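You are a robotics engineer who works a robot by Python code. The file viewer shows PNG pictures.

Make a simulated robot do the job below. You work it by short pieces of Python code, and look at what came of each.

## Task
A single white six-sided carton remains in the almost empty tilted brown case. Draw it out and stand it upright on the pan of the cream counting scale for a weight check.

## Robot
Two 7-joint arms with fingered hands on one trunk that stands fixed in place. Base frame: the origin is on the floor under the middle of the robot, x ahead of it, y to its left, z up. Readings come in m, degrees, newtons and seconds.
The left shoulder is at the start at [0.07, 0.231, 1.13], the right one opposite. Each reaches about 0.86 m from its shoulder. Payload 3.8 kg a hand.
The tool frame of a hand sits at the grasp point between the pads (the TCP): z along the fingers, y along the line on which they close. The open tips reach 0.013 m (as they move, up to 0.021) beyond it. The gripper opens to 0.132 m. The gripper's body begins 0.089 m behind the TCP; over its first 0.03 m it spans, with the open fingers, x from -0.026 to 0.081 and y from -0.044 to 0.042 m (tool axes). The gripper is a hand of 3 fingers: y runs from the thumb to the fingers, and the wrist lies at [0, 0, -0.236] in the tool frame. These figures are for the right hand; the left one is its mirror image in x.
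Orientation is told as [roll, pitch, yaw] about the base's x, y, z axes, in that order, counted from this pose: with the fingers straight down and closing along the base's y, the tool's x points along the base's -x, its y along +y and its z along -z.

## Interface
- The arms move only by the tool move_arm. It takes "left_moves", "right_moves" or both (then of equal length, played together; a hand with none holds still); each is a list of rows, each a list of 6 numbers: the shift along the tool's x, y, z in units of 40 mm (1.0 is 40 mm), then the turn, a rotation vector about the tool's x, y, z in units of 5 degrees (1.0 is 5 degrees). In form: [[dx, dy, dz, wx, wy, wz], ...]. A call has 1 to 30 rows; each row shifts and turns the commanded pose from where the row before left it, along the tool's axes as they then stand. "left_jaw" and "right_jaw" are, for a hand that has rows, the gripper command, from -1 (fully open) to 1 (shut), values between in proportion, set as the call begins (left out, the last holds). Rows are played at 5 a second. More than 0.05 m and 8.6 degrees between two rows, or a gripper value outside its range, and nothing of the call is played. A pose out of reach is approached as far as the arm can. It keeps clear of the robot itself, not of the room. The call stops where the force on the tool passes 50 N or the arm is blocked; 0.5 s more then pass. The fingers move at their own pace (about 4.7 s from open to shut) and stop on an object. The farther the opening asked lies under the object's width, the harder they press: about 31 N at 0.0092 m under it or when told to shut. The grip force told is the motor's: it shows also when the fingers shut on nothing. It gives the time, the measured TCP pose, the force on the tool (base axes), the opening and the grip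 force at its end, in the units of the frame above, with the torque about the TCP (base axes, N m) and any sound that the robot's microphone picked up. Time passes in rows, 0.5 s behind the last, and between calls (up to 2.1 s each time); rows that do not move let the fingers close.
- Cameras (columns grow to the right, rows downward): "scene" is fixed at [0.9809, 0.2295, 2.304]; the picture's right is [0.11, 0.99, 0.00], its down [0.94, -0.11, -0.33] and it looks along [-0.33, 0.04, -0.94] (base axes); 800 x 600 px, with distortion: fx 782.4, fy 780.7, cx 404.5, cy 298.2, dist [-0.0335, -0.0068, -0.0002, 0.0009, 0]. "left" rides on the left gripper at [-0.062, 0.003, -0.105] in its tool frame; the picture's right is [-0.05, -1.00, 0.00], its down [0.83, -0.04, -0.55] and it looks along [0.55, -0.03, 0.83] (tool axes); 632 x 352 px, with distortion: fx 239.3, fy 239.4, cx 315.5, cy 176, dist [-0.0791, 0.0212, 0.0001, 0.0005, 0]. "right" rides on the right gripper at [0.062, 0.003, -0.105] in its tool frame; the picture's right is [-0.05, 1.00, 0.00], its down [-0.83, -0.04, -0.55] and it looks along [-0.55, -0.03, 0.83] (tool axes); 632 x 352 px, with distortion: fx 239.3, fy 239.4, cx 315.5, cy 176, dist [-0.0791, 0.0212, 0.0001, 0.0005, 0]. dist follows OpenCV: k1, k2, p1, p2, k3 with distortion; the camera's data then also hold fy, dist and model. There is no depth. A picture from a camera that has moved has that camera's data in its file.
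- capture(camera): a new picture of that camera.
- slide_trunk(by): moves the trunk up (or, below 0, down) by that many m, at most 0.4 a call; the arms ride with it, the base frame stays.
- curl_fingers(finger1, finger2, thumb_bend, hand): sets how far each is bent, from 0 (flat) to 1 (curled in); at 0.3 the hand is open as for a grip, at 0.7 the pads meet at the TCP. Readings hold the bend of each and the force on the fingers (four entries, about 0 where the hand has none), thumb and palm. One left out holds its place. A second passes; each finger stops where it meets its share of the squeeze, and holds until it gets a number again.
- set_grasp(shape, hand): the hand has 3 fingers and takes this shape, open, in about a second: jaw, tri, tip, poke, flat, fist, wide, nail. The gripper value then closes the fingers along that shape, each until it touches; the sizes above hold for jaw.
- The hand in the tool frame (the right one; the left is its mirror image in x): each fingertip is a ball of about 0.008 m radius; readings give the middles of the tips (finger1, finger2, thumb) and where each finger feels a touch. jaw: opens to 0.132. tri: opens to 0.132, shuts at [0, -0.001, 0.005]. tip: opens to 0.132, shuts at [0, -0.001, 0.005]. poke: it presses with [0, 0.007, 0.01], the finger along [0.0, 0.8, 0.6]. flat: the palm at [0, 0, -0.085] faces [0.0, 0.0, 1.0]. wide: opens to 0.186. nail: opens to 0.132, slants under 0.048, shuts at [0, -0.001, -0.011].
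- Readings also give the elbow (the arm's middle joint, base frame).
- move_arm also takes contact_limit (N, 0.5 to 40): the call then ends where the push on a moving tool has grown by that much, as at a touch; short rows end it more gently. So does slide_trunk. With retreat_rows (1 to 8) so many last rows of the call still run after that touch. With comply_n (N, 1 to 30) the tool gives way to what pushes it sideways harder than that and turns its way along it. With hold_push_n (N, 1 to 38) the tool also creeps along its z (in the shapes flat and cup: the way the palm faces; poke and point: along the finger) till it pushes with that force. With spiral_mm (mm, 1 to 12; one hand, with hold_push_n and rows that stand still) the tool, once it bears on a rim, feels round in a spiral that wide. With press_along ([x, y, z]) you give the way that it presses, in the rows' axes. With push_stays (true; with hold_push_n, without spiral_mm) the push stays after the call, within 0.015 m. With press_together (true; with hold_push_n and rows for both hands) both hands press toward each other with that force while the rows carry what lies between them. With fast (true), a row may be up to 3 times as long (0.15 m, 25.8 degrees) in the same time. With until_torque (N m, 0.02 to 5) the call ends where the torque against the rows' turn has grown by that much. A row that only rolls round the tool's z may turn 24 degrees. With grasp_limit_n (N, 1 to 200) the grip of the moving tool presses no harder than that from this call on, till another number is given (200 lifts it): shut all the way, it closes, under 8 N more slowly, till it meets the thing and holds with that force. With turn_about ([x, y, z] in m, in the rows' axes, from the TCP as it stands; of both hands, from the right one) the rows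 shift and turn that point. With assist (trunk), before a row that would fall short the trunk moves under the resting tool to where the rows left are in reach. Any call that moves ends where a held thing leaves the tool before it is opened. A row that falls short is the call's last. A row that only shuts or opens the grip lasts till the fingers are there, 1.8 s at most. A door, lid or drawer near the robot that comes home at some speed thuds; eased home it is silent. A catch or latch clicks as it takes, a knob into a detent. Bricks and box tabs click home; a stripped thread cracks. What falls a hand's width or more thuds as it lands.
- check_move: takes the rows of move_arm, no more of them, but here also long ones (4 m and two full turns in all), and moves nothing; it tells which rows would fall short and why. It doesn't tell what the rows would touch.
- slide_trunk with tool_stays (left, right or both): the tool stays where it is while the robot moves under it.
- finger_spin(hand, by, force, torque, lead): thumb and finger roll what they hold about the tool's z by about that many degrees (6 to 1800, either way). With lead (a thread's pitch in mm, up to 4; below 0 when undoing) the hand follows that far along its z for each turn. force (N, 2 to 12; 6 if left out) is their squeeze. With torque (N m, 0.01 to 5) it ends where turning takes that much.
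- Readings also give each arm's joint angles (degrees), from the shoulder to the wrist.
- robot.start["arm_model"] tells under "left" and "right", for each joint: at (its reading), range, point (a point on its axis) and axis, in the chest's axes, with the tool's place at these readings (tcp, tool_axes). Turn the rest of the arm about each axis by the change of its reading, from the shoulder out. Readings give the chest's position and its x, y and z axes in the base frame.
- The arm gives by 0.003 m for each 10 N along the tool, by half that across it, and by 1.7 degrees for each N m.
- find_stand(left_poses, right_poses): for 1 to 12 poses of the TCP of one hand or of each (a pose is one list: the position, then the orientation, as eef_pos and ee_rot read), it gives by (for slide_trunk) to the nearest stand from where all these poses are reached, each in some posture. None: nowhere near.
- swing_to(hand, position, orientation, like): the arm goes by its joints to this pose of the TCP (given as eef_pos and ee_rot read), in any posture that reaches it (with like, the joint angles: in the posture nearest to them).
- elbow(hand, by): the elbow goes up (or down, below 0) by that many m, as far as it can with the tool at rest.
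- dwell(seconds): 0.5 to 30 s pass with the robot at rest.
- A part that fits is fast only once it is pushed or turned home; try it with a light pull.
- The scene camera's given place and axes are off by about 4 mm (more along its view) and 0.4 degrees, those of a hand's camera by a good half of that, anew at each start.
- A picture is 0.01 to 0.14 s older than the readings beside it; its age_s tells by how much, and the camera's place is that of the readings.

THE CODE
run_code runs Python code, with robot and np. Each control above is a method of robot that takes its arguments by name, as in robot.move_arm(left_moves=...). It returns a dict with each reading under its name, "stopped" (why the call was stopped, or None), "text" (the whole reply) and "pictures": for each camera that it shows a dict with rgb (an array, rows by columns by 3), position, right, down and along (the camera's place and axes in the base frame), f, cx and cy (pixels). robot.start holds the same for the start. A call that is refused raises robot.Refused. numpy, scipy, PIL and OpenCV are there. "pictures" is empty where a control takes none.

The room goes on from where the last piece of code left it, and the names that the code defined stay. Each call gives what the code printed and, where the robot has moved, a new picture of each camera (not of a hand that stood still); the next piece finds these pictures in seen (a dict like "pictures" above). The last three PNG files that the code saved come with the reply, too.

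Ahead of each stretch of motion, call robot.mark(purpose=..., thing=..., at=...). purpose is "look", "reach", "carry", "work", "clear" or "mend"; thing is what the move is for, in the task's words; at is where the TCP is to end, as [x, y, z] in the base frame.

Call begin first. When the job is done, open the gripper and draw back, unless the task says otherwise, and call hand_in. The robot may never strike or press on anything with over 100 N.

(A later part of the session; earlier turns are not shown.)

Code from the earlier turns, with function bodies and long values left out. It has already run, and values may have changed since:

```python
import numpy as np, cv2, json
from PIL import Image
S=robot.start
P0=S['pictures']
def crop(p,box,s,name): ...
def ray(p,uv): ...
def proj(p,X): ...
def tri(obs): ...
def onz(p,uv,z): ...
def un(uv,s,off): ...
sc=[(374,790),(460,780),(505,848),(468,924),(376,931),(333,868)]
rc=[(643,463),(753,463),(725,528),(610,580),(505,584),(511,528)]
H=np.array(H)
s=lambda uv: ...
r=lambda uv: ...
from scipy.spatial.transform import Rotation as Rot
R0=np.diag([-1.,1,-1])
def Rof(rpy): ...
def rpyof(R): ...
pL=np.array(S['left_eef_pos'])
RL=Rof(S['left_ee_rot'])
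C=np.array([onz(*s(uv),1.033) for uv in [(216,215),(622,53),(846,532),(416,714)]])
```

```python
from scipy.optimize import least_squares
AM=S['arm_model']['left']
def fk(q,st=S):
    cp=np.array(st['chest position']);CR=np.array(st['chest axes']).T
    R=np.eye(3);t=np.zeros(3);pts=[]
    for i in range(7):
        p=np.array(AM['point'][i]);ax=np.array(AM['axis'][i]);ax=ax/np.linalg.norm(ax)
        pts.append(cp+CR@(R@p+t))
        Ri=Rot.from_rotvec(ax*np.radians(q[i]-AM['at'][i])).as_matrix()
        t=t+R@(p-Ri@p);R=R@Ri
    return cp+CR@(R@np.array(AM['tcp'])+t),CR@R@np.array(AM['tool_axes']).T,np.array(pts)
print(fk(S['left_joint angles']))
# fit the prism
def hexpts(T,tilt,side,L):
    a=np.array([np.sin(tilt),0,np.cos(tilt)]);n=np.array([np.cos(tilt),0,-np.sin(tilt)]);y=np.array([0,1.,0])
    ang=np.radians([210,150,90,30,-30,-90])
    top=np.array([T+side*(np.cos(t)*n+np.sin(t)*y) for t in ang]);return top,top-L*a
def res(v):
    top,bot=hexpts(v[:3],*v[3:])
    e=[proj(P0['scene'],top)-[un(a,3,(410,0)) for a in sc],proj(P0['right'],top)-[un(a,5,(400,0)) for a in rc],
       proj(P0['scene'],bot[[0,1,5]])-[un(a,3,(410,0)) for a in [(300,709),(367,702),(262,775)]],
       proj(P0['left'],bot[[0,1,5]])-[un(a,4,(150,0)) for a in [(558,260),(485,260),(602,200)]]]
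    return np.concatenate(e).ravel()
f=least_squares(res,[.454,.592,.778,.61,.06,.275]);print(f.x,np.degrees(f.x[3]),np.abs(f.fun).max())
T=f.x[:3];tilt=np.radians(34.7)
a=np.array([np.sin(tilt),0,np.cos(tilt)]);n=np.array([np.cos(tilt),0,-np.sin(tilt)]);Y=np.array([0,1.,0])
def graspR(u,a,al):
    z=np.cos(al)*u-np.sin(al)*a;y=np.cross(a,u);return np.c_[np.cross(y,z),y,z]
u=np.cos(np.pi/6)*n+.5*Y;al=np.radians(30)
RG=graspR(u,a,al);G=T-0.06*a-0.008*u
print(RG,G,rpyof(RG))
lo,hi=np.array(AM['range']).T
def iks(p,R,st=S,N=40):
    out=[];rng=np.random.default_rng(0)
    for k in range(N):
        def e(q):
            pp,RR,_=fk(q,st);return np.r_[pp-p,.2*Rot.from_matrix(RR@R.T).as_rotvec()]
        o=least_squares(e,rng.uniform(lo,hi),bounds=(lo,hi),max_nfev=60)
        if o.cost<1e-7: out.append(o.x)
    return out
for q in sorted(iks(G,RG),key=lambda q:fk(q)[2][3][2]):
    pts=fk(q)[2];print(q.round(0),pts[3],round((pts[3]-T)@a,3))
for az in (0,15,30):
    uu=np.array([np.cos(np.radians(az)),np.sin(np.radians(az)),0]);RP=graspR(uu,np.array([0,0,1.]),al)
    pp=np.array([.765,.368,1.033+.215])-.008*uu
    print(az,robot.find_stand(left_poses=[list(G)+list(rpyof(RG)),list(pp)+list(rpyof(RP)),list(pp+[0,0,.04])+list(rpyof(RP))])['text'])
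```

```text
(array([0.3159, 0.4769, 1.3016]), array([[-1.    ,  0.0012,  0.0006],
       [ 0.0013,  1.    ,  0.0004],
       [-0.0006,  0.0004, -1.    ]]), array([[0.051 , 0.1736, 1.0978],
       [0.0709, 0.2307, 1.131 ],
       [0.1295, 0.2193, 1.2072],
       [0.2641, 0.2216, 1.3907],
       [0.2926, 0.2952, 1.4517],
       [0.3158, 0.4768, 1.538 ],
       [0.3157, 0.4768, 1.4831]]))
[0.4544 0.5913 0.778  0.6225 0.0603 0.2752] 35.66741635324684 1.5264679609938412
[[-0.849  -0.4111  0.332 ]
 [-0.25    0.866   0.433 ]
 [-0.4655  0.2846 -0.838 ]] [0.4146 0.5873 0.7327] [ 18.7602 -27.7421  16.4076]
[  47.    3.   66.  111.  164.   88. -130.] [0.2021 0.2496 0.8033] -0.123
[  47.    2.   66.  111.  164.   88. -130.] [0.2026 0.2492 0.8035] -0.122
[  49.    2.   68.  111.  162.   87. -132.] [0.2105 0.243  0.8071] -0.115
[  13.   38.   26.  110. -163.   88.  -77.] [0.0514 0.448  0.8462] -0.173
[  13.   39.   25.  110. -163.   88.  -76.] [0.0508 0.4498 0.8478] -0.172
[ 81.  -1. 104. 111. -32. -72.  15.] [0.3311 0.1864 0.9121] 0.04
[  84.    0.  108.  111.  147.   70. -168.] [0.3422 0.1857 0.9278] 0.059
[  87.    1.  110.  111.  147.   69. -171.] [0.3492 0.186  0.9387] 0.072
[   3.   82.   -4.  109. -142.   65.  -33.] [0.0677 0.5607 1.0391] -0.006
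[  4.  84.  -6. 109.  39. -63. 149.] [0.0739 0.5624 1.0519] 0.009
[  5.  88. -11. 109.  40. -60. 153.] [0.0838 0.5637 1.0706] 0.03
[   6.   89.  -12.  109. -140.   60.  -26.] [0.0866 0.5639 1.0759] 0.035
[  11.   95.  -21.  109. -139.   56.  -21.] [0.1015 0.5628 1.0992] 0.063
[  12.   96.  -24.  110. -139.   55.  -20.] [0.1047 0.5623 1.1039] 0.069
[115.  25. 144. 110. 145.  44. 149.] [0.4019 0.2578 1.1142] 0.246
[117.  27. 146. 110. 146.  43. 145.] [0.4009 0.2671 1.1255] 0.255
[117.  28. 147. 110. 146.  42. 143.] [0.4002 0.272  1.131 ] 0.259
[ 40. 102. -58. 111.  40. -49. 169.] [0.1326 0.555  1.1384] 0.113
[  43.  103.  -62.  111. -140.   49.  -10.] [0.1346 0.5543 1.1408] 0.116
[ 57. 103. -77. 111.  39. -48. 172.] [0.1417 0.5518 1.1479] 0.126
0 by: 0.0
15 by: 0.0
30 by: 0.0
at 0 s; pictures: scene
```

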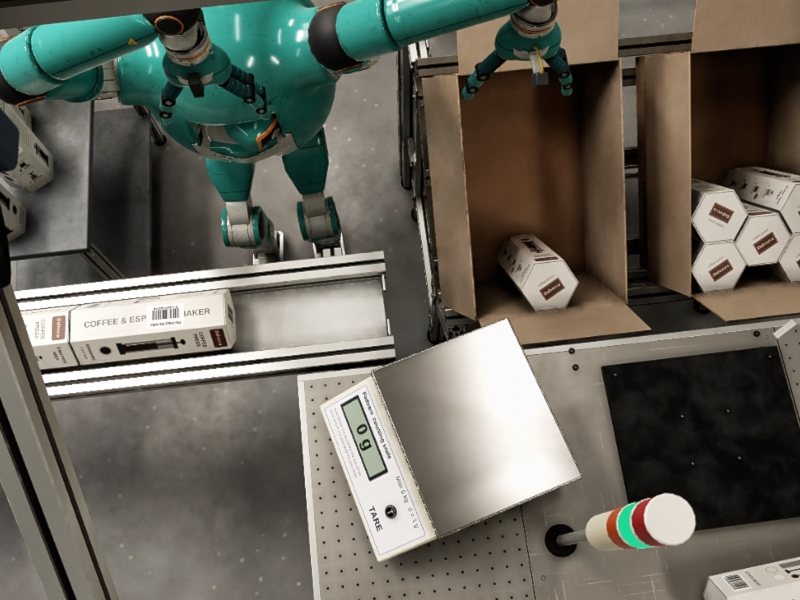

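```python
from scipy.spatial.transform import Slerp
def rows_from(p,R,poses):
    rows=[]
    for p2,R2 in poses:
        rows.append(list(R.T@(p2-p)/.04)+list(Rot.from_matrix(R.T@R2).as_rotvec(degrees=True)/5));p,R=p2,R2
    return [[float(v) for v in r_] for r_ in rows]
def ease(N):
    t=np.arange(1,N+1)/N;return .25*t+.75*(3*t*t-2*t**3)
def bez(ps,t):
    ps=[np.array(p,float) for p in ps]
    while len(ps)>1: ps=[(1-t)*ps[i]+t*ps[i+1] for i in range(len(ps)-1)]
    return ps[0]
def curve(ps,Ra,Rb,N):
    sl=Slerp([0,1],Rot.from_matrix([Ra,Rb]));return [(bez(ps,t),sl(min(t,1)).as_matrix()) for t in ease(N)]
def simq(q,poses,st=S):
    q=np.array(q,float);out=[]
    for p,R in poses:
        q0=np.clip(q,lo+.01,hi-.01)
        def e(q):
            pp,RR,_=fk(q,st);return np.r_[pp-p,.2*Rot.from_matrix(RR@R.T).as_rotvec(),2e-5*(q-q0)]
        q=least_squares(e,q0,bounds=(lo,hi)).x;out.append(q)
    return out
dapp=np.sin(np.radians(55))*a-np.cos(np.radians(55))*u
PRE=G+0.17*dapp
path=curve([pL,PRE+0.15*dapp,PRE],RL,RG,16)
path2=curve([PRE,G],RG,RG,8)
c=robot.check_move(left_moves=rows_from(pL,RL,path+path2));print({k:v for k,v in c.items() if k!='pictures'})
for (p,R),q in zip(path+path2,simq(S['left_joint angles'],path+path2)):
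    pts=fk(q)[2];print(p,q.round(0),pts[3],pts[5])
```

```text
{'stopped': None, 'text': 'left hand would fall short: row 8, 9, 10, 11, 12, 13, 14, 15, 16 (row 8: the arm would meet the other arm; short by 0.006 m and 1.0 degrees; another posture of the arm reaches the last pose; with assist the robot looks for a place from which the rows are in reach)\nleft fingertips at the last pose, as now bent (base frame): [[0.396, 0.658, 0.755], [0.376, 0.652, 0.744], [0.447, 0.525, 0.708]]', 'left hand would fall short': 'row 8, 9, 10, 11, 12, 13, 14, 15, 16 (row 8: the arm would meet the other arm; short by 0.006 m and 1.0 degrees; another posture of the arm reaches the last pose; with assist the robot looks for a place from which the rows are in reach)', 'left fingertips at the last pose, as now bent (base frame)': [[0.396, 0.658, 0.755], [0.376, 0.652, 0.744], [0.447, 0.525, 0.708]]}
[0.3207 0.4774 1.2885] [ 164.   26.   84.   76. -139. -113.    7.] [0.2701 0.2144 1.3858] [0.3183 0.4748 1.5248]
[0.3296 0.479  1.2682] [ 162.   24.   85.   81. -137. -109.    7.] [0.2793 0.2054 1.3776] [0.3232 0.4727 1.5044]
[0.3408 0.4812 1.2417] [ 160.   22.   86.   86. -134. -105.    7.] [0.2908 0.195  1.3662] [0.3292 0.47   1.4776]
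[0.3534 0.4841 1.2106] [ 157.   20.   88.   92. -130. -100.    7.] [0.3034 0.1845 1.3519] [0.3357 0.4667 1.4457]
[0.3666 0.4876 1.1763] [ 154.   17.   90.   98. -125.  -95.    7.] [0.3162 0.1746 1.3354] [0.3421 0.4631 1.4102]
[0.3794 0.4917 1.1403] [ 151.   15.   92.  103. -120.  -89.    6.] [0.3286 0.1659 1.3173] [0.3477 0.4593 1.3724]
[0.3912 0.4964 1.104 ] [ 148.   13.   95.  108. -114.  -84.    6.] [0.3401 0.1587 1.298 ] [0.3523 0.4555 1.3336]
[0.4014 0.5015 1.0684] [ 144.   12.   98.  113. -108.  -79.    5.] [0.3505 0.1532 1.2783] [0.3556 0.4518 1.2949]
[0.4099 0.507  1.0345] [ 141.   10.  101.  116. -100.  -74.    4.] [0.3595 0.1492 1.2585] [0.3573 0.4484 1.2575]
[0.4163 0.5127 1.0032] [138.   9. 105. 119. -93. -70.   3.] [0.3673 0.1467 1.2389] [0.3577 0.4453 1.2221]
[0.4208 0.5184 0.9751] [135.   8. 108. 121. -86. -67.   1.] [0.3739 0.1455 1.2198] [0.3568 0.4426 1.1897]
[0.4235 0.5238 0.9506] [132.   8. 111. 123. -79. -65.  -0.] [0.3792 0.145  1.2015] [0.3549 0.4404 1.1609]
[0.4247 0.5289 0.9301] [130.   7. 113. 124. -72. -63.  -1.] [0.3833 0.1451 1.1847] [0.3524 0.4387 1.1364]
[0.425  0.5332 0.9139] [127.   6. 115. 125. -67. -61.  -3.] [0.3861 0.1454 1.1702] [0.3498 0.4375 1.1166]
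[0.4248 0.5365 0.9022] [126.   6. 116. 125. -63. -61.  -3.] [0.3878 0.1457 1.159 ] [0.3475 0.4366 1.1021]
[0.4244 0.5385 0.8952] [125.   6. 117. 126. -61. -60.  -4.] [0.3887 0.146  1.1521] [0.346  0.4362 1.0934]
[0.4238 0.5416 0.8849] [123.   6. 118. 125. -59. -60.  -5.] [0.3905 0.15   1.1444] [0.3453 0.4393 1.083 ]
[0.4227 0.5473 0.866 ] [121.   7. 119. 124. -55. -60.  -6.] [0.3933 0.1572 1.1298] [0.3442 0.4449 1.0642]
[0.4212 0.5547 0.8414] [117.   8. 121. 122. -51. -60.  -7.] [0.3957 0.1666 1.1105] [0.3427 0.4523 1.0396]
[0.4195 0.5629 0.8139] [113.   8. 123. 120. -47. -59.  -8.] [0.3966 0.1768 1.0888] [0.341  0.4606 1.0121]
[0.4178 0.5711 0.7865] [110.   9. 125. 117. -43. -59.  -8.] [0.3959 0.1869 1.0673] [0.3394 0.4688 0.9846]
[0.4164 0.5785 0.7619] [106.  10. 127. 115. -40. -58.  -9.] [0.3938 0.1959 1.0484] [0.3379 0.4762 0.96  ]
[0.4152 0.5842 0.743 ] [104.  10. 128. 112. -38. -57.  -9.] [0.3914 0.2029 1.0342] [0.3367 0.4818 0.9411]
[0.4146 0.5873 0.7327] [102.  11. 128. 111. -37. -57.  -9.] [0.3898 0.2067 1.0266] [0.3361 0.4849 0.9308]
at 0 s; pictures: scene
```

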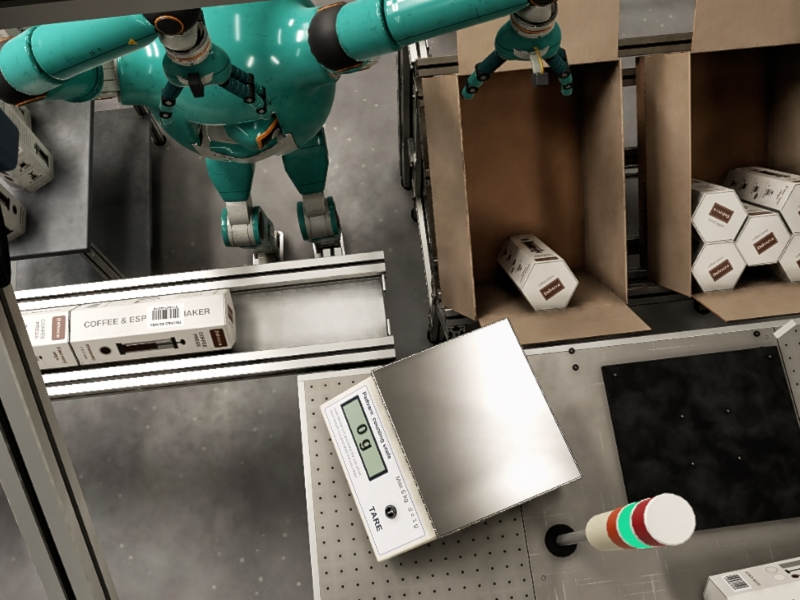

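```python
Z=np.array([0,0,1.])
def placeR(az):
    uu=np.array([np.cos(np.radians(az)),np.sin(np.radians(az)),0]);return graspR(uu,Z,al),uu
for dang,yb in ((70,0.62),(80,0.64),(80,0.68)):
    dapp=np.sin(np.radians(dang))*a-np.cos(np.radians(dang))*u
    PRE=G+0.13*dapp
    path=curve([pL,[.42,yb,1.1],PRE],RL,RG,10)
    path2=curve([PRE,G],RG,RG,2)
    for az in (0,15,30):
        RP,uu=placeR(az);RU,_=placeR(30)
        pp=np.array([.765,.368,1.033+.215])-.008*uu
        U=np.array([.47,.59,1.0])
        p3=curve([G,G+.1*a,U],RG,RU,6);p4=curve([U,[.48,.59,1.33],[.55,.5,1.32],pp+[0,0,.04]],RU,RP,10)+[(pp,RP)]
        c=robot.check_move(left_moves=rows_from(pL,RL,path+path2+p3+p4));print(dang,yb,az,PRE,c['text'].split('\n')[0])
al_=path+path2+p3+p4
for (p,R),q in zip(al_,simq(S['left_joint angles'],al_)):
    pts=fk(q)[2];print(p,q.round(0),pts[3],pts[5])
```

```text
70 0.62 0 [0.4525 0.565  0.855 ] every row is in reach
70 0.62 15 [0.4525 0.565  0.855 ] left hand would fall short: row 24, 25, 26, 27, 28, 29 (row 24: the arm would meet the other arm; short by 0.029 m and 1.0 degrees; another posture of the arm reaches the last pose; with assist the robot looks for a place from which the rows are in reach)
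70 0.62 30 [0.4525 0.565  0.855 ] left hand would fall short: row 23, 24, 25, 26, 27, 28, 29 (row 23: the arm would meet the other arm; short by 0.047 m and 0.0 degrees; another posture of the arm reaches the last pose; with assist the robot looks for a place from which the rows are in reach)
80 0.64 0 [0.4714 0.576  0.849 ] every row is in reach
80 0.64 15 [0.4714 0.576  0.849 ] left hand would fall short: row 24, 25, 26, 27, 28, 29 (row 24: the arm would meet the other arm; short by 0.029 m and 1.0 degrees; another posture of the arm reaches the last pose; with assist the robot looks for a place from which the rows are in reach)
80 0.64 30 [0.4714 0.576  0.849 ] left hand would fall short: row 23, 24, 25, 26, 27, 28, 29 (row 23: the arm would meet the other arm; short by 0.048 m and 0.0 degrees; another posture of the arm reaches the last pose; with assist the robot looks for a place from which the rows are in reach)
80 0.68 0 [0.4714 0.576  0.849 ] every row is in reach
80 0.68 15 [0.4714 0.576  0.849 ] left hand would fall short: row 24, 25, 26, 27, 28, 29 (row 24: the arm would meet the other arm; short by 0.028 m and 1.0 degrees; another posture of the arm reaches the last pose; with assist the robot looks for a place from which the rows are in reach)
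80 0.68 30 [0.4714 0.576  0.849 ] left hand would fall short: row 23, 24, 25, 26, 27, 28, 29 (row 23: the arm would meet the other arm; short by 0.048 m and 0.0 degrees; another posture of the arm reaches the last pose; with assist the robot looks for a place from which the rows are in reach)
[0.3246 0.4946 1.2824] [ 164.   28.   85.   75. -138. -111.    7.] [0.2724 0.2269 1.3844] [0.32   0.4899 1.5187]
[0.3411 0.5236 1.2487] [ 161.   29.   87.   78. -133. -105.    8.] [0.2868 0.237  1.3723] [0.3284 0.5112 1.4845]
[0.3618 0.5557 1.2029] [ 156.   31.   90.   82. -128.  -96.    8.] [0.3051 0.2472 1.3544] [0.3387 0.5327 1.4371]
[0.3844 0.5839 1.1481] [ 151.   31.   94.   87. -120.  -87.    8.] [0.3254 0.254  1.331 ] [0.3499 0.5482 1.3792]
[0.4066 0.6031 1.0875] [ 146.   30.  100.   93. -111.  -77.    7.] [0.3455 0.2548 1.3034] [0.3607 0.5534 1.314 ]
[0.4269 0.611  1.0251] [ 140.   28.  106.   99. -101.  -68.    5.] [0.3637 0.2492 1.2731] [0.3706 0.547  1.2457]
[0.444  0.608  0.9652] [135.  25. 113. 104. -89. -59.   2.] [0.3789 0.238  1.2408] [0.3791 0.5307 1.1789]
[0.4574 0.5976 0.9125] [130.  22. 119. 108. -77. -53.  -0.] [0.3901 0.2227 1.2071] [0.3857 0.5087 1.1195]
[0.4666 0.5849 0.872 ] [126.  18. 124. 110. -66. -50.  -2.] [0.3962 0.2066 1.1764] [0.3904 0.4874 1.0735]
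[0.4714 0.576  0.849 ] [124.  15. 126. 111. -60. -48.  -3.] [0.3979 0.1956 1.1574] [0.3929 0.4737 1.0472]
[0.443  0.5816 0.7908] [115.  15. 130. 112. -48. -51. -10.] [0.4015 0.2064 1.1059] [0.3645 0.4793 0.989 ]
[0.4146 0.5873 0.7327] [106.  14. 133. 111. -37. -53. -15.] [0.3966 0.2184 1.0524] [0.3361 0.4849 0.9308]
[0.4251 0.5873 0.7496] [108.  15. 132. 112. -35. -55. -16.] [0.3982 0.2179 1.0619] [0.3351 0.485  0.9428]
[0.4417 0.5875 0.7863] [111.  16. 131. 115. -33. -60. -17.] [0.4008 0.2177 1.0829] [0.3312 0.4852 0.9685]
[0.4569 0.588  0.8406] [116.  17. 128. 119. -31. -65. -17.] [0.4024 0.2185 1.1151] [0.3229 0.4856 1.0063]
[0.4663 0.5887 0.9051] [122.  19. 124. 123. -32. -71. -17.] [0.4002 0.2201 1.1548] [0.3113 0.4864 1.0513]
[0.4697 0.5895 0.965 ] [128.  21. 120. 125. -34. -75. -16.] [0.3938 0.2209 1.1922] [0.2997 0.4872 1.0934]
[0.47 0.59 1.  ] [131.  21. 117. 126. -35. -77. -15.] [0.388  0.2207 1.2139] [0.2927 0.4877 1.1182]
[0.4718 0.5894 1.0434] [136.  21. 111. 126. -43. -75. -11.] [0.3782 0.211  1.2409] [0.2945 0.4871 1.1616]
[0.477  0.5857 1.1107] [142.  19. 103. 122. -54. -73.  -4.] [0.3605 0.1942 1.2755] [0.2996 0.4833 1.2289]
[0.4883 0.5754 1.1816] [148.  16.  96. 116. -64. -72.   7.] [0.3419 0.1755 1.3015] [0.311  0.4731 1.2998]
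[0.5085 0.5563 1.2406] [151.  14.  92. 108. -72. -71.  18.] [0.3291 0.1583 1.3138] [0.3312 0.454  1.3588]
[0.5398 0.528  1.2798] [151.  11.  90. 101. -77. -70.  29.] [0.3242 0.1414 1.3131] [0.3625 0.4256 1.398 ]
[0.582  0.4921 1.2989] [150.   8.  89.  94. -80. -68.  40.] [0.326  0.1252 1.3018] [0.4047 0.3897 1.4171]
[0.6324 0.4524 1.3028] [147.   5.  89.  86. -82. -66.  52.] [0.3324 0.1139 1.2844] [0.4551 0.35   1.4211]
[0.6848 0.4139 1.2985] [144.   4.  89.  75. -84. -63.  64.] [0.3417 0.1125 1.2671] [0.5076 0.3114 1.4168]
[0.7302 0.3825 1.2922] [141.   5.  88.  64. -87. -62.  76.] [0.3518 0.1223 1.2552] [0.553  0.28   1.4105]
[0.7581 0.364  1.288 ] [139.   8.  87.  55. -89. -61.  84.] [0.3588 0.1354 1.2504] [0.5808 0.2615 1.4063]
[0.7581 0.364  1.248 ] [137.   3.  89.  63. -85. -58.  79.] [0.3606 0.1147 1.2269] [0.5808 0.2615 1.3663]
at 0 s; pictures: scene
```

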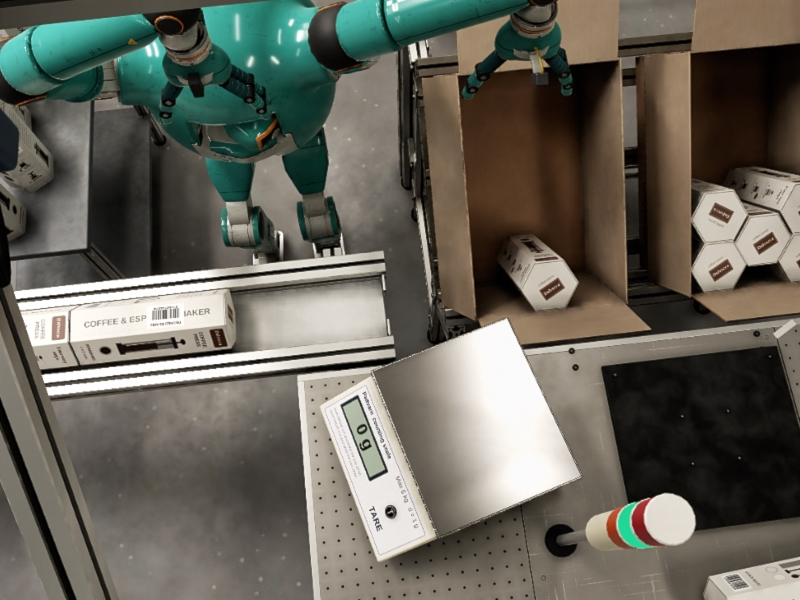

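```python
dapp=np.sin(np.radians(65))*a-np.cos(np.radians(65))*u
PRE=G+0.13*dapp
path=curve([pL,[.42,.62,1.1],PRE],RL,RG,16)
rows=rows_from(pL,RL,path)
c=robot.check_move(left_moves=rows);print(c['text'],np.linalg.norm(np.array(rows)[:,:3],axis=1).max())
if 'every row' in c['text']:
    robot.mark(purpose='reach',thing='white six-sided carton',at=[float(v) for v in PRE])
    r1=robot.move_arm(left_moves=rows,left_jaw=-1);print(r1['text'])
    cmd=path[-1]
```

```text
every row is in reach
left fingertips at the last pose, as now bent (base frame): [[0.424, 0.63, 0.879], [0.404, 0.624, 0.868], [0.475, 0.498, 0.832]] 1.0091174886091197
time_s: 3.6
left_eef_pos: [0.4411, 0.5619, 0.8558]
left_ee_rot: [18.8, -27.7, 16.6]
left_force: [-0.2, -0.2, -0.1]
left_moment: [0.0, 0.0, -0.01]
left_grip_width: 0.1318
left_grasp_force: 0.0
left_shape: jaw
left_bend: [0.3, 0.3, 0.3]
left_finger forces: [0.0, 0.1, 0.1, 0.1, 0.0, 0.0]
left_fingertips: [[-0.0123, 0.0747, 0.005], [0.0117, 0.0737, 0.005], [-0.0003, -0.0753, 0.0042]]
left_joint angles: [125.3, 12.7, 125.6, 118.3, -57.3, -51.0, -7.8]
left_elbow: [0.395, 0.1831, 1.1614]
right_eef_pos: [0.3036, 0.0245, 1.3013]
right_ee_rot: [0.0, -0.1, -0.1]
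right_force: [0.7, -0.3, 0.8]
right_moment: [0.04, -0.02, -0.04]
right_grip_width: 0.1321
right_grasp_force: 0.1
right_shape: jaw
right_bend: [0.3, 0.3, 0.3]
right_finger forces: [0.0, 0.0, 0.0, 0.0, 0.1, 0.0]
right_fingertips: [[0.0119, 0.0744, 0.0048], [-0.0126, 0.0749, 0.0043], [0.0, -0.075, 0.0042]]
right_joint angles: [164.7, 39.3, -73.2, 72.9, 140.0, -115.2, -4.5]
right_elbow: [0.2618, -0.2345, 1.3903]
left joints allow a turn about the tool's z of: [320.0, -220.0]
trunk travel left (down, up): [-0.404, 0.078]
chest position: [0.0328, -0.0002, 1.1053]
chest axes: [[0.9182, 0.0, -0.3962], [0.0, 1.0, 0.0], [0.3962, 0.0001, 0.9182]]
at 4 s; pictures: scene, left
```

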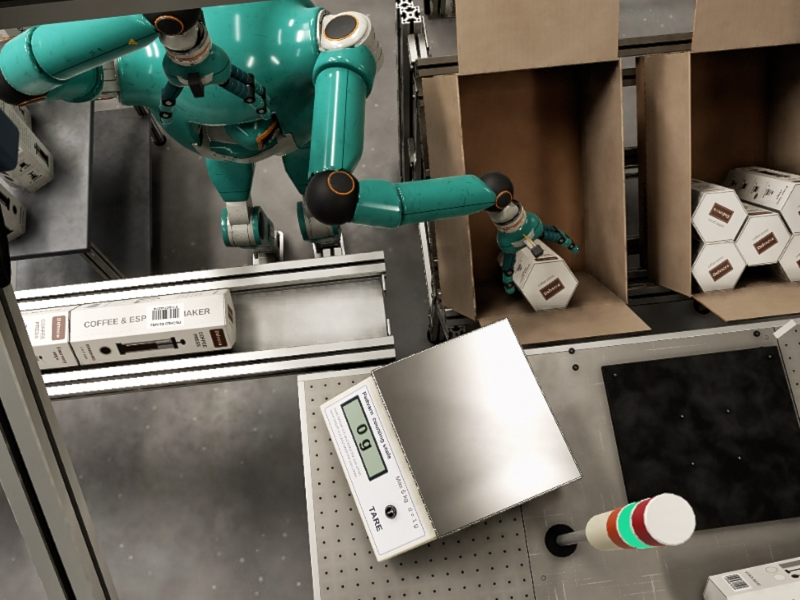

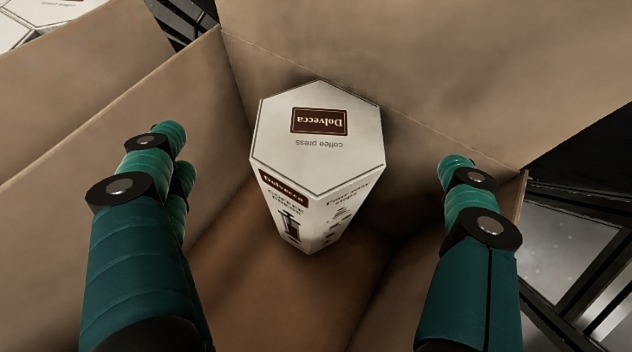

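```python
P1=dict(seen)
def overlay(p,box,sc_,name,pts):
    im=Image.fromarray(np.asarray(p['rgb'],dtype=np.uint8)).crop(box)
    im=np.array(im.resize((im.width*sc_,im.height*sc_),Image.BICUBIC))
    for uv in proj(p,pts):
        q=(uv-np.array(box[:2])+.5)*sc_-.5;cv2.circle(im,(int(round(q[0])),int(round(q[1]))),3,(255,0,0),-1)
    Image.fromarray(im).save(name)
top,bot=hexpts(f.x[:3],*f.x[3:])
overlay(P1['left'],(220,60,420,270),5,'a.png',np.r_[top,bot[[0,1,5]]])
print({k:v for k,v in P1['left'].items() if k!='rgb'},PRE)
```

```text
{'position': array([0.4594, 0.5353, 0.9757]), 'right': array([ 0.4568, -0.8503, -0.2616]), 'down': array([-0.8699, -0.4884,  0.0683]), 'along': array([-0.1859,  0.1963, -0.9627]), 'f': 239.3, 'cx': 315.5, 'cy': 176.0, 'fy': 239.4, 'dist': array([-0.0791,  0.0212,  0.0001,  0.0005,  0.    ]), 'model': 'radial', 'age_s': 0.039} [0.4425 0.5598 0.8566]
at 4 s; pictures: a.png
```

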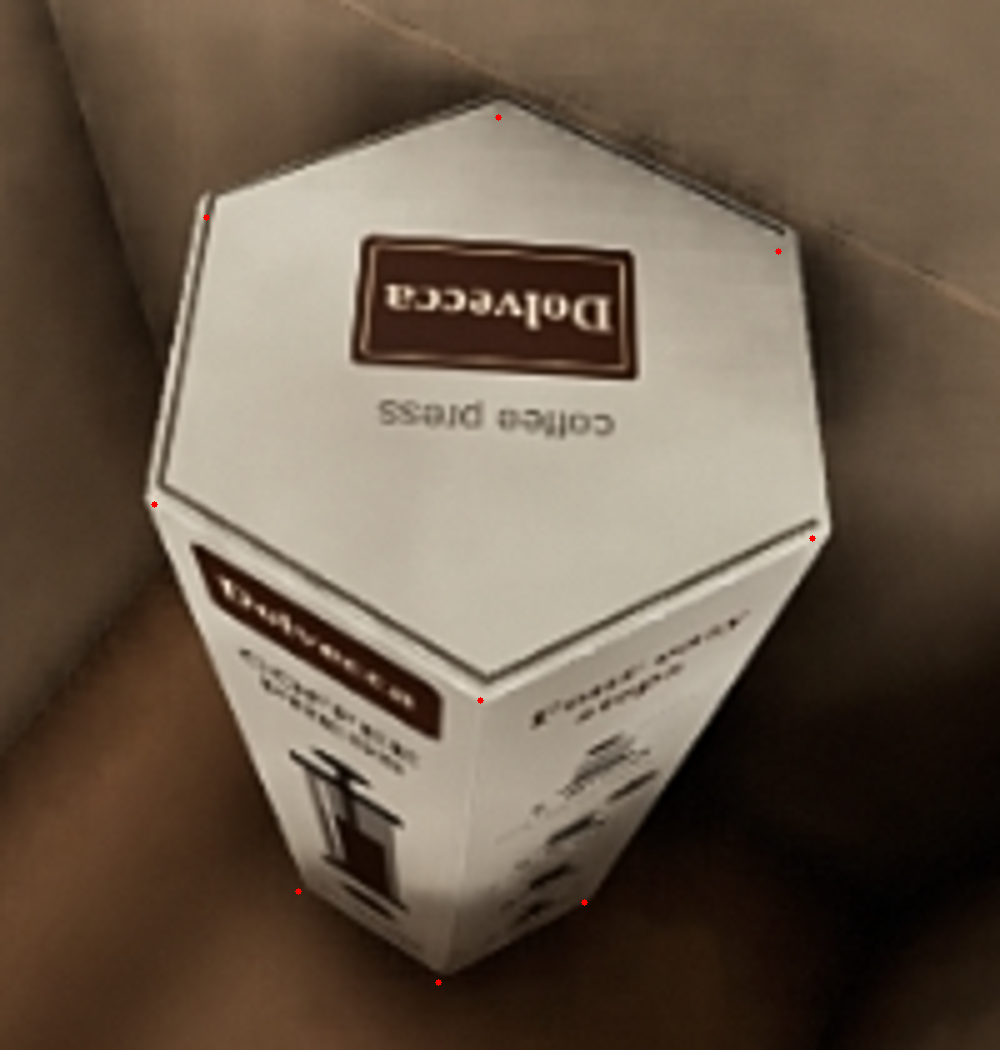

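```python
lc=[(483,699),(145,497),(203,193),(502,94),(797,234),(831,535)];lb=[(443,976),(302,884),(590,897)]
def res2(v):
    top,bot=hexpts(v[:3],*v[3:])
    return np.r_[res(v),(proj(P1['left'],top)-[un(b,5,(220,60)) for b in lc]).ravel(),(proj(P1['left'],bot[[0,1,5]])-[un(b,5,(220,60)) for b in lb]).ravel()]
f2=least_squares(res2,f.x);print(f2.x,np.degrees(f2.x[3]),np.abs(f2.fun).max(),'flats',f2.x[4]*3**.5)
T=f2.x[:3];side=f2.x[4];L=f2.x[5]
G=T-0.065*a-0.009*u+0.003*RG[:,1]
for tp in r1['left_fingertips']:
    X=G+RG@tp;print(X,'wall',side*.866-(X-T)@n,'lat',(X-T)@RG[:,1],'u',(X-T)@u)
path2=curve([PRE,G],RG,RG,8)
q=simq(r1['left_joint angles'],path2)[-1];pts=fk(q)[2]
for nm,(p1,p2) in {'fore':(pts[3],pts[5]),'hand':(pts[5],G)}.items():
    X=p1+np.linspace(0,1,50)[:,None]*(p2-p1);print(nm,np.hypot((X-[0.5034,0,0.751])@a,X[:,1]-.433).min())
print(G,robot.check_move(left_moves=rows_from(*cmd,path2))['text'])
```

```text
[0.4565 0.5908 0.7809 0.6135 0.0614 0.2802] 35.151423825810646 2.0590729590172145 flats 0.10628568103453064
[0.3933 0.6588 0.7555] wall 0.09070945403853187 lat 0.0777000000000001 u 0.0014801270189222751
[0.3733 0.6519 0.7441] wall 0.10060175888394512 lat 0.07670000000000009 u -0.010519872981077722
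[0.4445 0.5256 0.7079] wall 0.02150560646123849 lat -0.07230000000000002 u -0.00521269330410532
fore 0.07002547652341139
hand 0.07393113127386042
[0.4119 0.5889 0.7327] every row is in reach
left fingertips at the last pose, as now bent (base frame): [[0.393, 0.659, 0.755], [0.373, 0.653, 0.744], [0.444, 0.527, 0.708]]
at 4 s; pictures: scene
```

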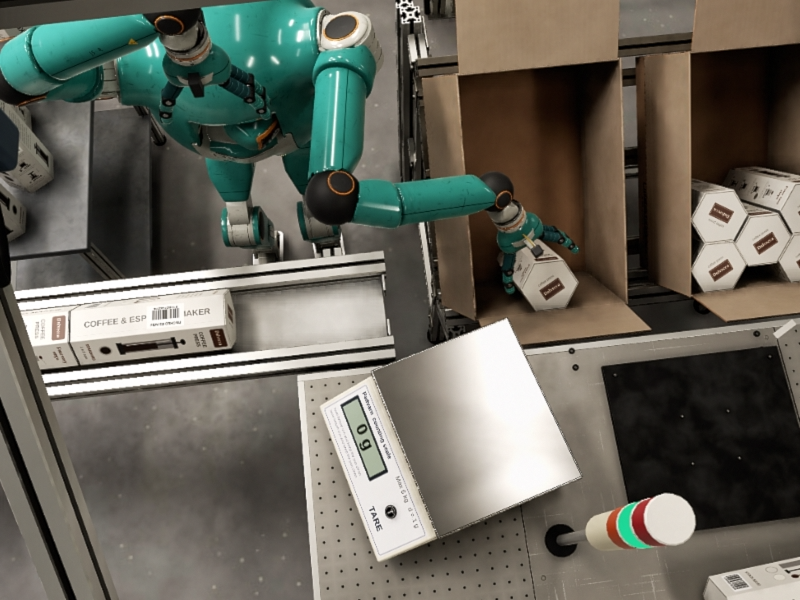

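```python
G=T-0.065*a-0.007*u-0.001*RG[:,1]
path2=curve([PRE,G],RG,RG,9)
robot.mark(purpose='reach',thing='white six-sided carton',at=[float(v) for v in G])
r2=robot.move_arm(left_moves=rows_from(*cmd,path2));cmd=path2[-1]
def show(r_):
    print('\n'.join(l for l in r_['text'].split('\n') if not l.startswith('right_')))
show(r2);print(G)
```

```text
time_s: 5.7
left_eef_pos: [0.4164, 0.5881, 0.7313]
left_ee_rot: [18.7, -27.5, 16.4]
left_force: [-0.4, -0.2, 0.2]
left_moment: [-0.04, -0.02, -0.02]
left_grip_width: 0.1318
left_grasp_force: 0.1
left_shape: jaw
left_bend: [0.3, 0.3, 0.3]
left_finger forces: [0.0, 0.1, 0.0, 0.0, 0.1, 0.1]
left_fingertips: [[-0.0123, 0.0747, 0.005], [0.0117, 0.0737, 0.005], [-0.0003, -0.0753, 0.0042]]
left_joint angles: [103.0, 10.8, 128.8, 110.4, -37.1, -56.1, -9.2]
left_elbow: [0.3917, 0.2107, 1.028]
left joints allow a turn about the tool's z of: [330.0, -200.0]
trunk travel left (down, up): [-0.404, 0.078]
chest position: [0.0325, -0.001, 1.1051]
chest axes: [[0.918, -0.0001, -0.3967], [0.0, 1.0, -0.0001], [0.3967, 0.0001, 0.918]]
[0.415  0.5864 0.7306]
at 6 s; pictures: scene, left
```

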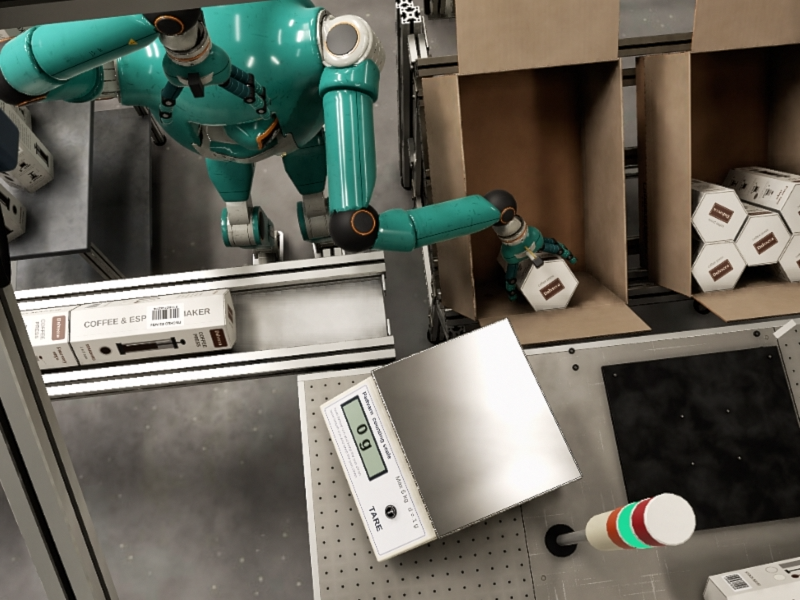

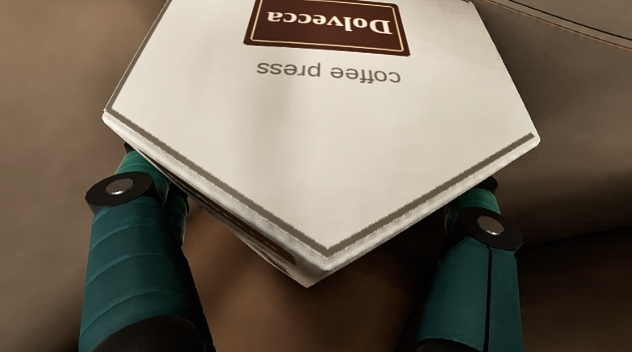

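```python
P2=dict(seen)
r3=robot.move_arm(left_moves=[[0]*6],left_jaw=1);show(r3)
```

```text
time_s: 7.8
left_eef_pos: [0.4163, 0.5882, 0.731]
left_ee_rot: [19.0, -27.6, 16.5]
left_force: [0.1, -0.8, -0.4]
left_mean force: [0.14, -0.13, 0.04]
left_moment: [0.13, 0.05, 0.01]
left_grip_width: 0.0995
left_grasp_force: 30.8
left_shape: jaw
left_bend: [0.4, 0.4, 0.4]
left_finger forces: [15.6, 15.4, 0.1, 0.0, 31.8, 0.1]
left_fingertips: [[-0.0122, 0.058, 0.0056], [0.0122, 0.0583, 0.0043], [0.0002, -0.0578, 0.0049]]
left_touch: [[-0.0116, 0.0518, 0.0053], [0.0114, 0.0531, 0.0045], [-0.001, -0.0528, 0.0044]]
left_joint angles: [102.9, 10.7, 128.9, 110.4, -37.0, -55.8, -9.3]
left_elbow: [0.3885, 0.2064, 1.0283]
left joints allow a turn about the tool's z of: [330.0, -200.0]
trunk travel left (down, up): [-0.404, 0.078]
chest position: [0.0325, -0.0011, 1.1051]
chest axes: [[0.918, 0.0, -0.3966], [0.0, 1.0, 0.0], [0.3966, 0.0, 0.918]]
at 8 s; pictures: scene, left
```

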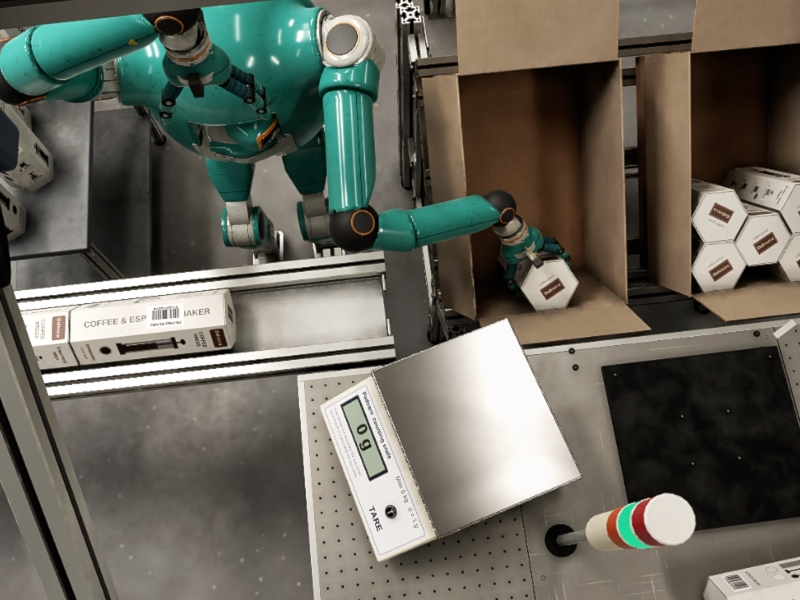

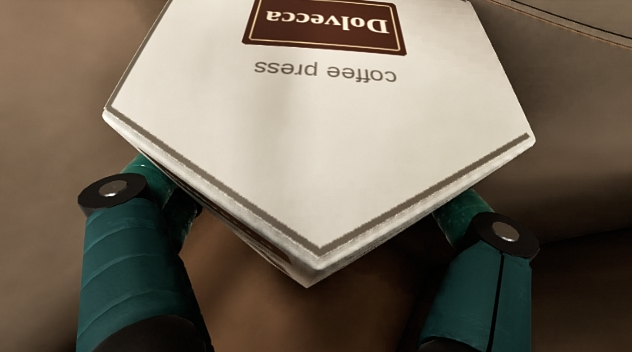

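```python
P3=dict(seen)
pg=np.array(r3['left_eef_pos']);Rg=Rof(r3['left_ee_rot'])
top,bot=hexpts(T,tilt,side,L)
Vt=(np.r_[top,bot]-G)@RG
RU,_=placeR(20);U=np.array([.44,.61,1.08])
N=18;ts=ease(N);sl=Slerp([0,1],Rot.from_matrix([RG,RU]))
p3=[(bez([G,[.41,.586,.83],[.42,.6,.95],U],t),sl(min(1,1-(1-min(t,1))**2)).as_matrix()) for t in ts]
ok=True
for p,R in p3:
    V=p+Vt@R.T;w=side*.866-((V-T)@n).max();fl=((V-T)@a).min()+L
    print(p,round(w,4),round(fl,4),V[:,1].max().round(3));ok&=(w>0 and fl>0)
c=robot.check_move(left_moves=rows_from(*cmd,p3));print(c['text'])
if ok and 'every row' in c['text']:
    robot.mark(purpose='carry',thing='white six-sided carton',at=[float(v) for v in U])
    r4=robot.move_arm(left_moves=rows_from(*cmd,p3));cmd=p3[-1];show(r4)
```

```text
[0.4147 0.5864 0.7368] -0.0018 0.0037 0.653
[0.4143 0.5865 0.7467] -0.0043 0.0102 0.653
[0.4139 0.5867 0.7602] -0.007 0.0195 0.654
[0.4137 0.5871 0.7768] -0.0094 0.0319 0.655
[0.4138 0.5879 0.7961] -0.0109 0.0474 0.656
[0.4142 0.589  0.818 ] -0.0111 0.0659 0.657
[0.415  0.5905 0.8418] -0.0097 0.0871 0.658
[0.4163 0.5923 0.8673] -0.0066 0.1105 0.659
[0.4181 0.5943 0.8938] -0.0017 0.1354 0.661
[0.4203 0.5965 0.9209] 0.0046 0.1612 0.662
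[0.4229 0.5988 0.9479] 0.0122 0.1869 0.664
[0.4258 0.6011 0.9742] 0.0205 0.212 0.666
[0.4287 0.6033 0.9992] 0.0293 0.2356 0.668
[0.4317 0.6053 1.0221] 0.0379 0.2571 0.669
[0.4345 0.607  1.0424] 0.046 0.276 0.671
[0.4369 0.6084 1.0592] 0.053 0.2915 0.672
[0.4388 0.6094 1.072 ] 0.0585 0.3032 0.673
[0.44 0.61 1.08] 0.062 0.3105 0.674
every row is in reach
left fingertips at the last pose, as now bent (base frame): [[0.43, 0.669, 1.088], [0.419, 0.665, 1.067], [0.464, 0.558, 1.078]]
at 8 s; pictures: scene
```

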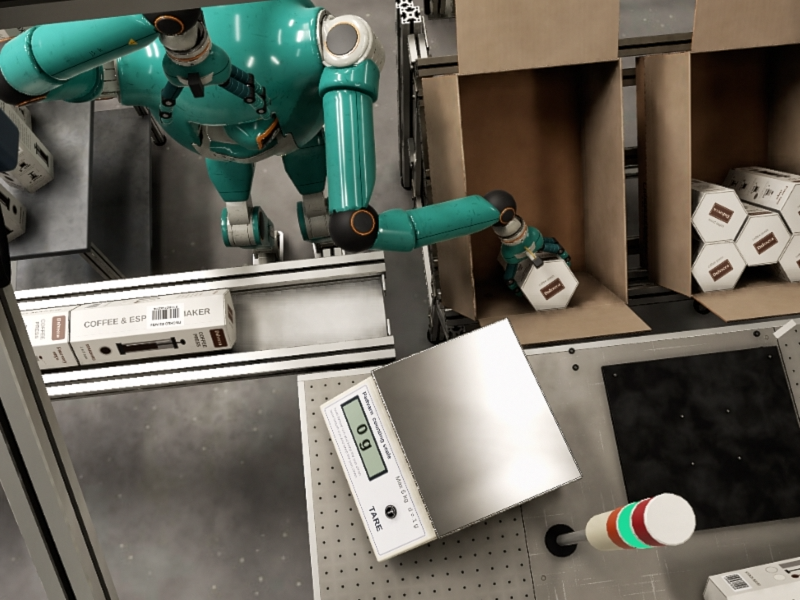

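```python
p3=[(bez([G,[.405,.586,.83],[.42,.6,.95],U],t),sl(min(1,t)).as_matrix()) for t in ts]
ok=True
for (p,R),q in zip(p3,simq(r3['left_joint angles'],p3)):
    V=p+Vt@R.T;w=side*.866-((V-T)@n).max();fl=((V-T)@a).min()+L
    pts=fk(q)[2];X=pts[3]+np.linspace(0,1,50)[:,None]*(pts[5]-pts[3]);fc=np.hypot((X-[0.5034,0,0.751])@a,X[:,1]-.433).min()
    print(p,round(w,4),round(fl,4),round(fc,3));ok&=(w>0 and fl>0 and fc>.06)
c=robot.check_move(left_moves=rows_from(*cmd,p3));print(c['text'])
if ok and 'every row' in c['text']:
    robot.mark(purpose='carry',thing='white six-sided carton',at=[float(v) for v in U])
    r4=robot.move_arm(left_moves=rows_from(*cmd,p3));cmd=p3[-1];show(r4)
```

```text
[0.4144 0.5864 0.7368] 0.0012 0.0041 0.069
[0.4136 0.5865 0.7467] 0.0031 0.011 0.073
[0.4127 0.5867 0.7602] 0.0056 0.0205 0.079
[0.4121 0.5871 0.7768] 0.0085 0.0327 0.086
[0.4118 0.5879 0.7961] 0.0118 0.0475 0.095
[0.412 0.589 0.818] 0.0155 0.0648 0.105
[0.4128 0.5905 0.8418] 0.0194 0.0845 0.117
[0.4142 0.5923 0.8673] 0.0235 0.1062 0.13
[0.4162 0.5943 0.8938] 0.0278 0.1296 0.143
[0.4188 0.5965 0.9209] 0.0322 0.1543 0.158
[0.4217 0.5988 0.9479] 0.0368 0.1795 0.172
[0.4249 0.6011 0.9742] 0.0414 0.2046 0.187
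[0.4282 0.6033 0.9992] 0.0459 0.229 0.2
[0.4314 0.6053 1.0221] 0.0502 0.2517 0.213
[0.4343 0.607  1.0424] 0.0542 0.2721 0.225
[0.4368 0.6084 1.0592] 0.0576 0.2892 0.234
[0.4388 0.6094 1.072 ] 0.0603 0.3023 0.241
[0.44 0.61 1.08] 0.062 0.3105 0.246
every row is in reach
left fingertips at the last pose, as now bent (base frame): [[0.43, 0.669, 1.088], [0.419, 0.665, 1.067], [0.464, 0.558, 1.078]]
time_s: 11.9
left_eef_pos: [0.4413, 0.612, 1.0789]
left_ee_rot: [0.4, -60.1, 19.6]
left_force: [-0.3, 0.2, -5.2]
left_moment: [0.02, 0.04, -0.02]
left_grip_width: 0.0989
left_grasp_force: 30.9
left_shape: jaw
left_bend: [0.4, 0.4, 0.41]
left_finger forces: [16.0, 15.6, 0.0, 0.1, 31.5, 0.0]
left_fingertips: [[-0.0122, 0.058, 0.0056], [0.0122, 0.0583, 0.0043], [0.0, -0.0577, 0.0045]]
left_touch: [[-0.0117, 0.0526, 0.0044], [0.0115, 0.0527, 0.0058], [0.0002, -0.0526, 0.004]]
left_joint angles: [131.1, 30.8, 99.9, 120.3, -49.4, -96.0, -12.9]
left_elbow: [0.3785, 0.2769, 1.227]
left joints allow a turn about the tool's z of: [180.0, -200.0]
trunk travel left (down, up): [-0.404, 0.078]
chest position: [0.0325, -0.0002, 1.1041]
chest axes: [[0.9185, -0.0001, -0.3953], [0.0, 1.0, -0.0003], [0.3953, 0.0003, 0.9185]]
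at 12 s; pictures: scene, left
```

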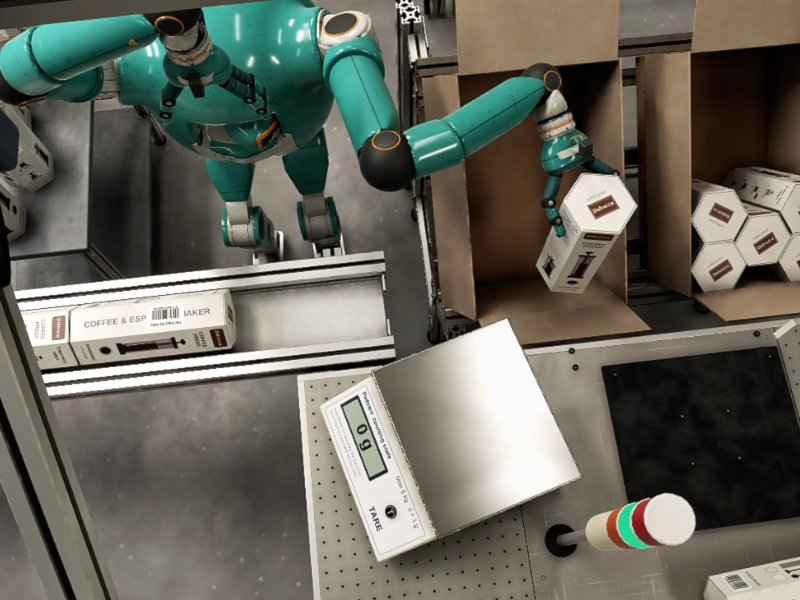

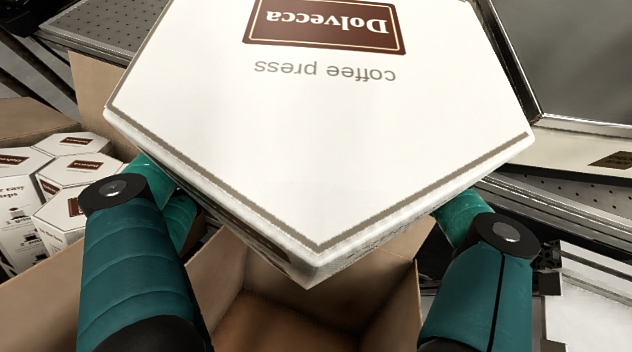

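```python
P4=dict(seen);P4['right']=robot.capture(camera='right')['pictures']['right']
Vh=(np.r_[top,bot]-pg)@Rg
p4_=np.array(r4['left_eef_pos']);R4=Rof(r4['left_ee_rot'])
V=p4_+Vh@R4.T;print(V[:6].mean(0),V[6:].mean(0))
overlay(P4['scene'],(520,160,660,310),7,'a.png',V)
print(proj(P4['right'],V))
overlay(P4['right'],(480,0,632,150),6,'b.png',V)
PAN=np.array([.765,.368,1.033])
for az in (0,-10):
    RP,uu=placeR(az);off=(Vh@RP.T)[6:].mean(0);PP=PAN-off;HV=PP+[0,0,.022]
    p4=curve([U,[.44,.61,1.30],[.50,.58,1.33],HV+[0,0,.07],HV],RU,RP,24)
    rw=rows_from(*cmd,p4)
    print(az,PP,robot.check_move(left_moves=rows_from(*cmd,p4+[(PP-[0,0,.01],RP)]))['text'].split('\n')[0],np.linalg.norm(np.array(rw)[:,:3],axis=1).max())
    back=PP-0.13*RP[:,2]
    print('  retreat',robot.check_move(left_moves=rows_from(*cmd,p4+[(PP,RP),(back,RP)]))['text'].split('\n')[0])
for p,R in p4: print((p+Vh@R.T)[6:].mean(0))
```

```text
[0.4461 0.6135 1.1428] [0.4472 0.6143 0.8626]
[[817.6374 133.1816]
 [907.8765 136.4277]
 [834.4864 179.7926]
 [731.8747 206.4872]
 [685.6615 201.7307]
 [710.5026 169.9204]
 [563.2375  88.2223]
 [586.277   92.0446]
 [581.0165 115.6643]
 [556.1026 133.7999]
 [535.5971 130.6393]
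 [537.7545 108.632 ]]
0 [0.759  0.3686 1.2493] every row is in reach 0.9207589741321636
  retreat every row is in reach
-10 [0.7592 0.3696 1.2493] every row is in reach 0.9196196959731451
  retreat every row is in reach
[0.4459 0.6114 0.876 ]
[0.4463 0.6111 0.8936]
[0.4474 0.6104 0.9152]
[0.4497 0.609  0.9391]
[0.4538 0.6064 0.9641]
[0.4601 0.6022 0.9888]
[0.4694 0.5959 1.0122]
[0.4821 0.5871 1.0335]
[0.4984 0.5754 1.0522]
[0.5185 0.5608 1.0678]
[0.542  0.5434 1.0804]
[0.5682 0.5236 1.0898]
[0.5965 0.502  1.0961]
[0.6255 0.4795 1.0996]
[0.6541 0.4572 1.1005]
[0.6809 0.436  1.0991]
[0.7048 0.4169 1.0957]
[0.7249 0.4008 1.0908]
[0.7407 0.3881 1.0846]
[0.752  0.3788 1.0778]
[0.7592 0.3729 1.0709]
[0.7631 0.3696 1.0644]
[0.7647 0.3683 1.0589]
[0.765 0.368 1.055]
at 12 s; pictures: scene, a.png, b.png
```

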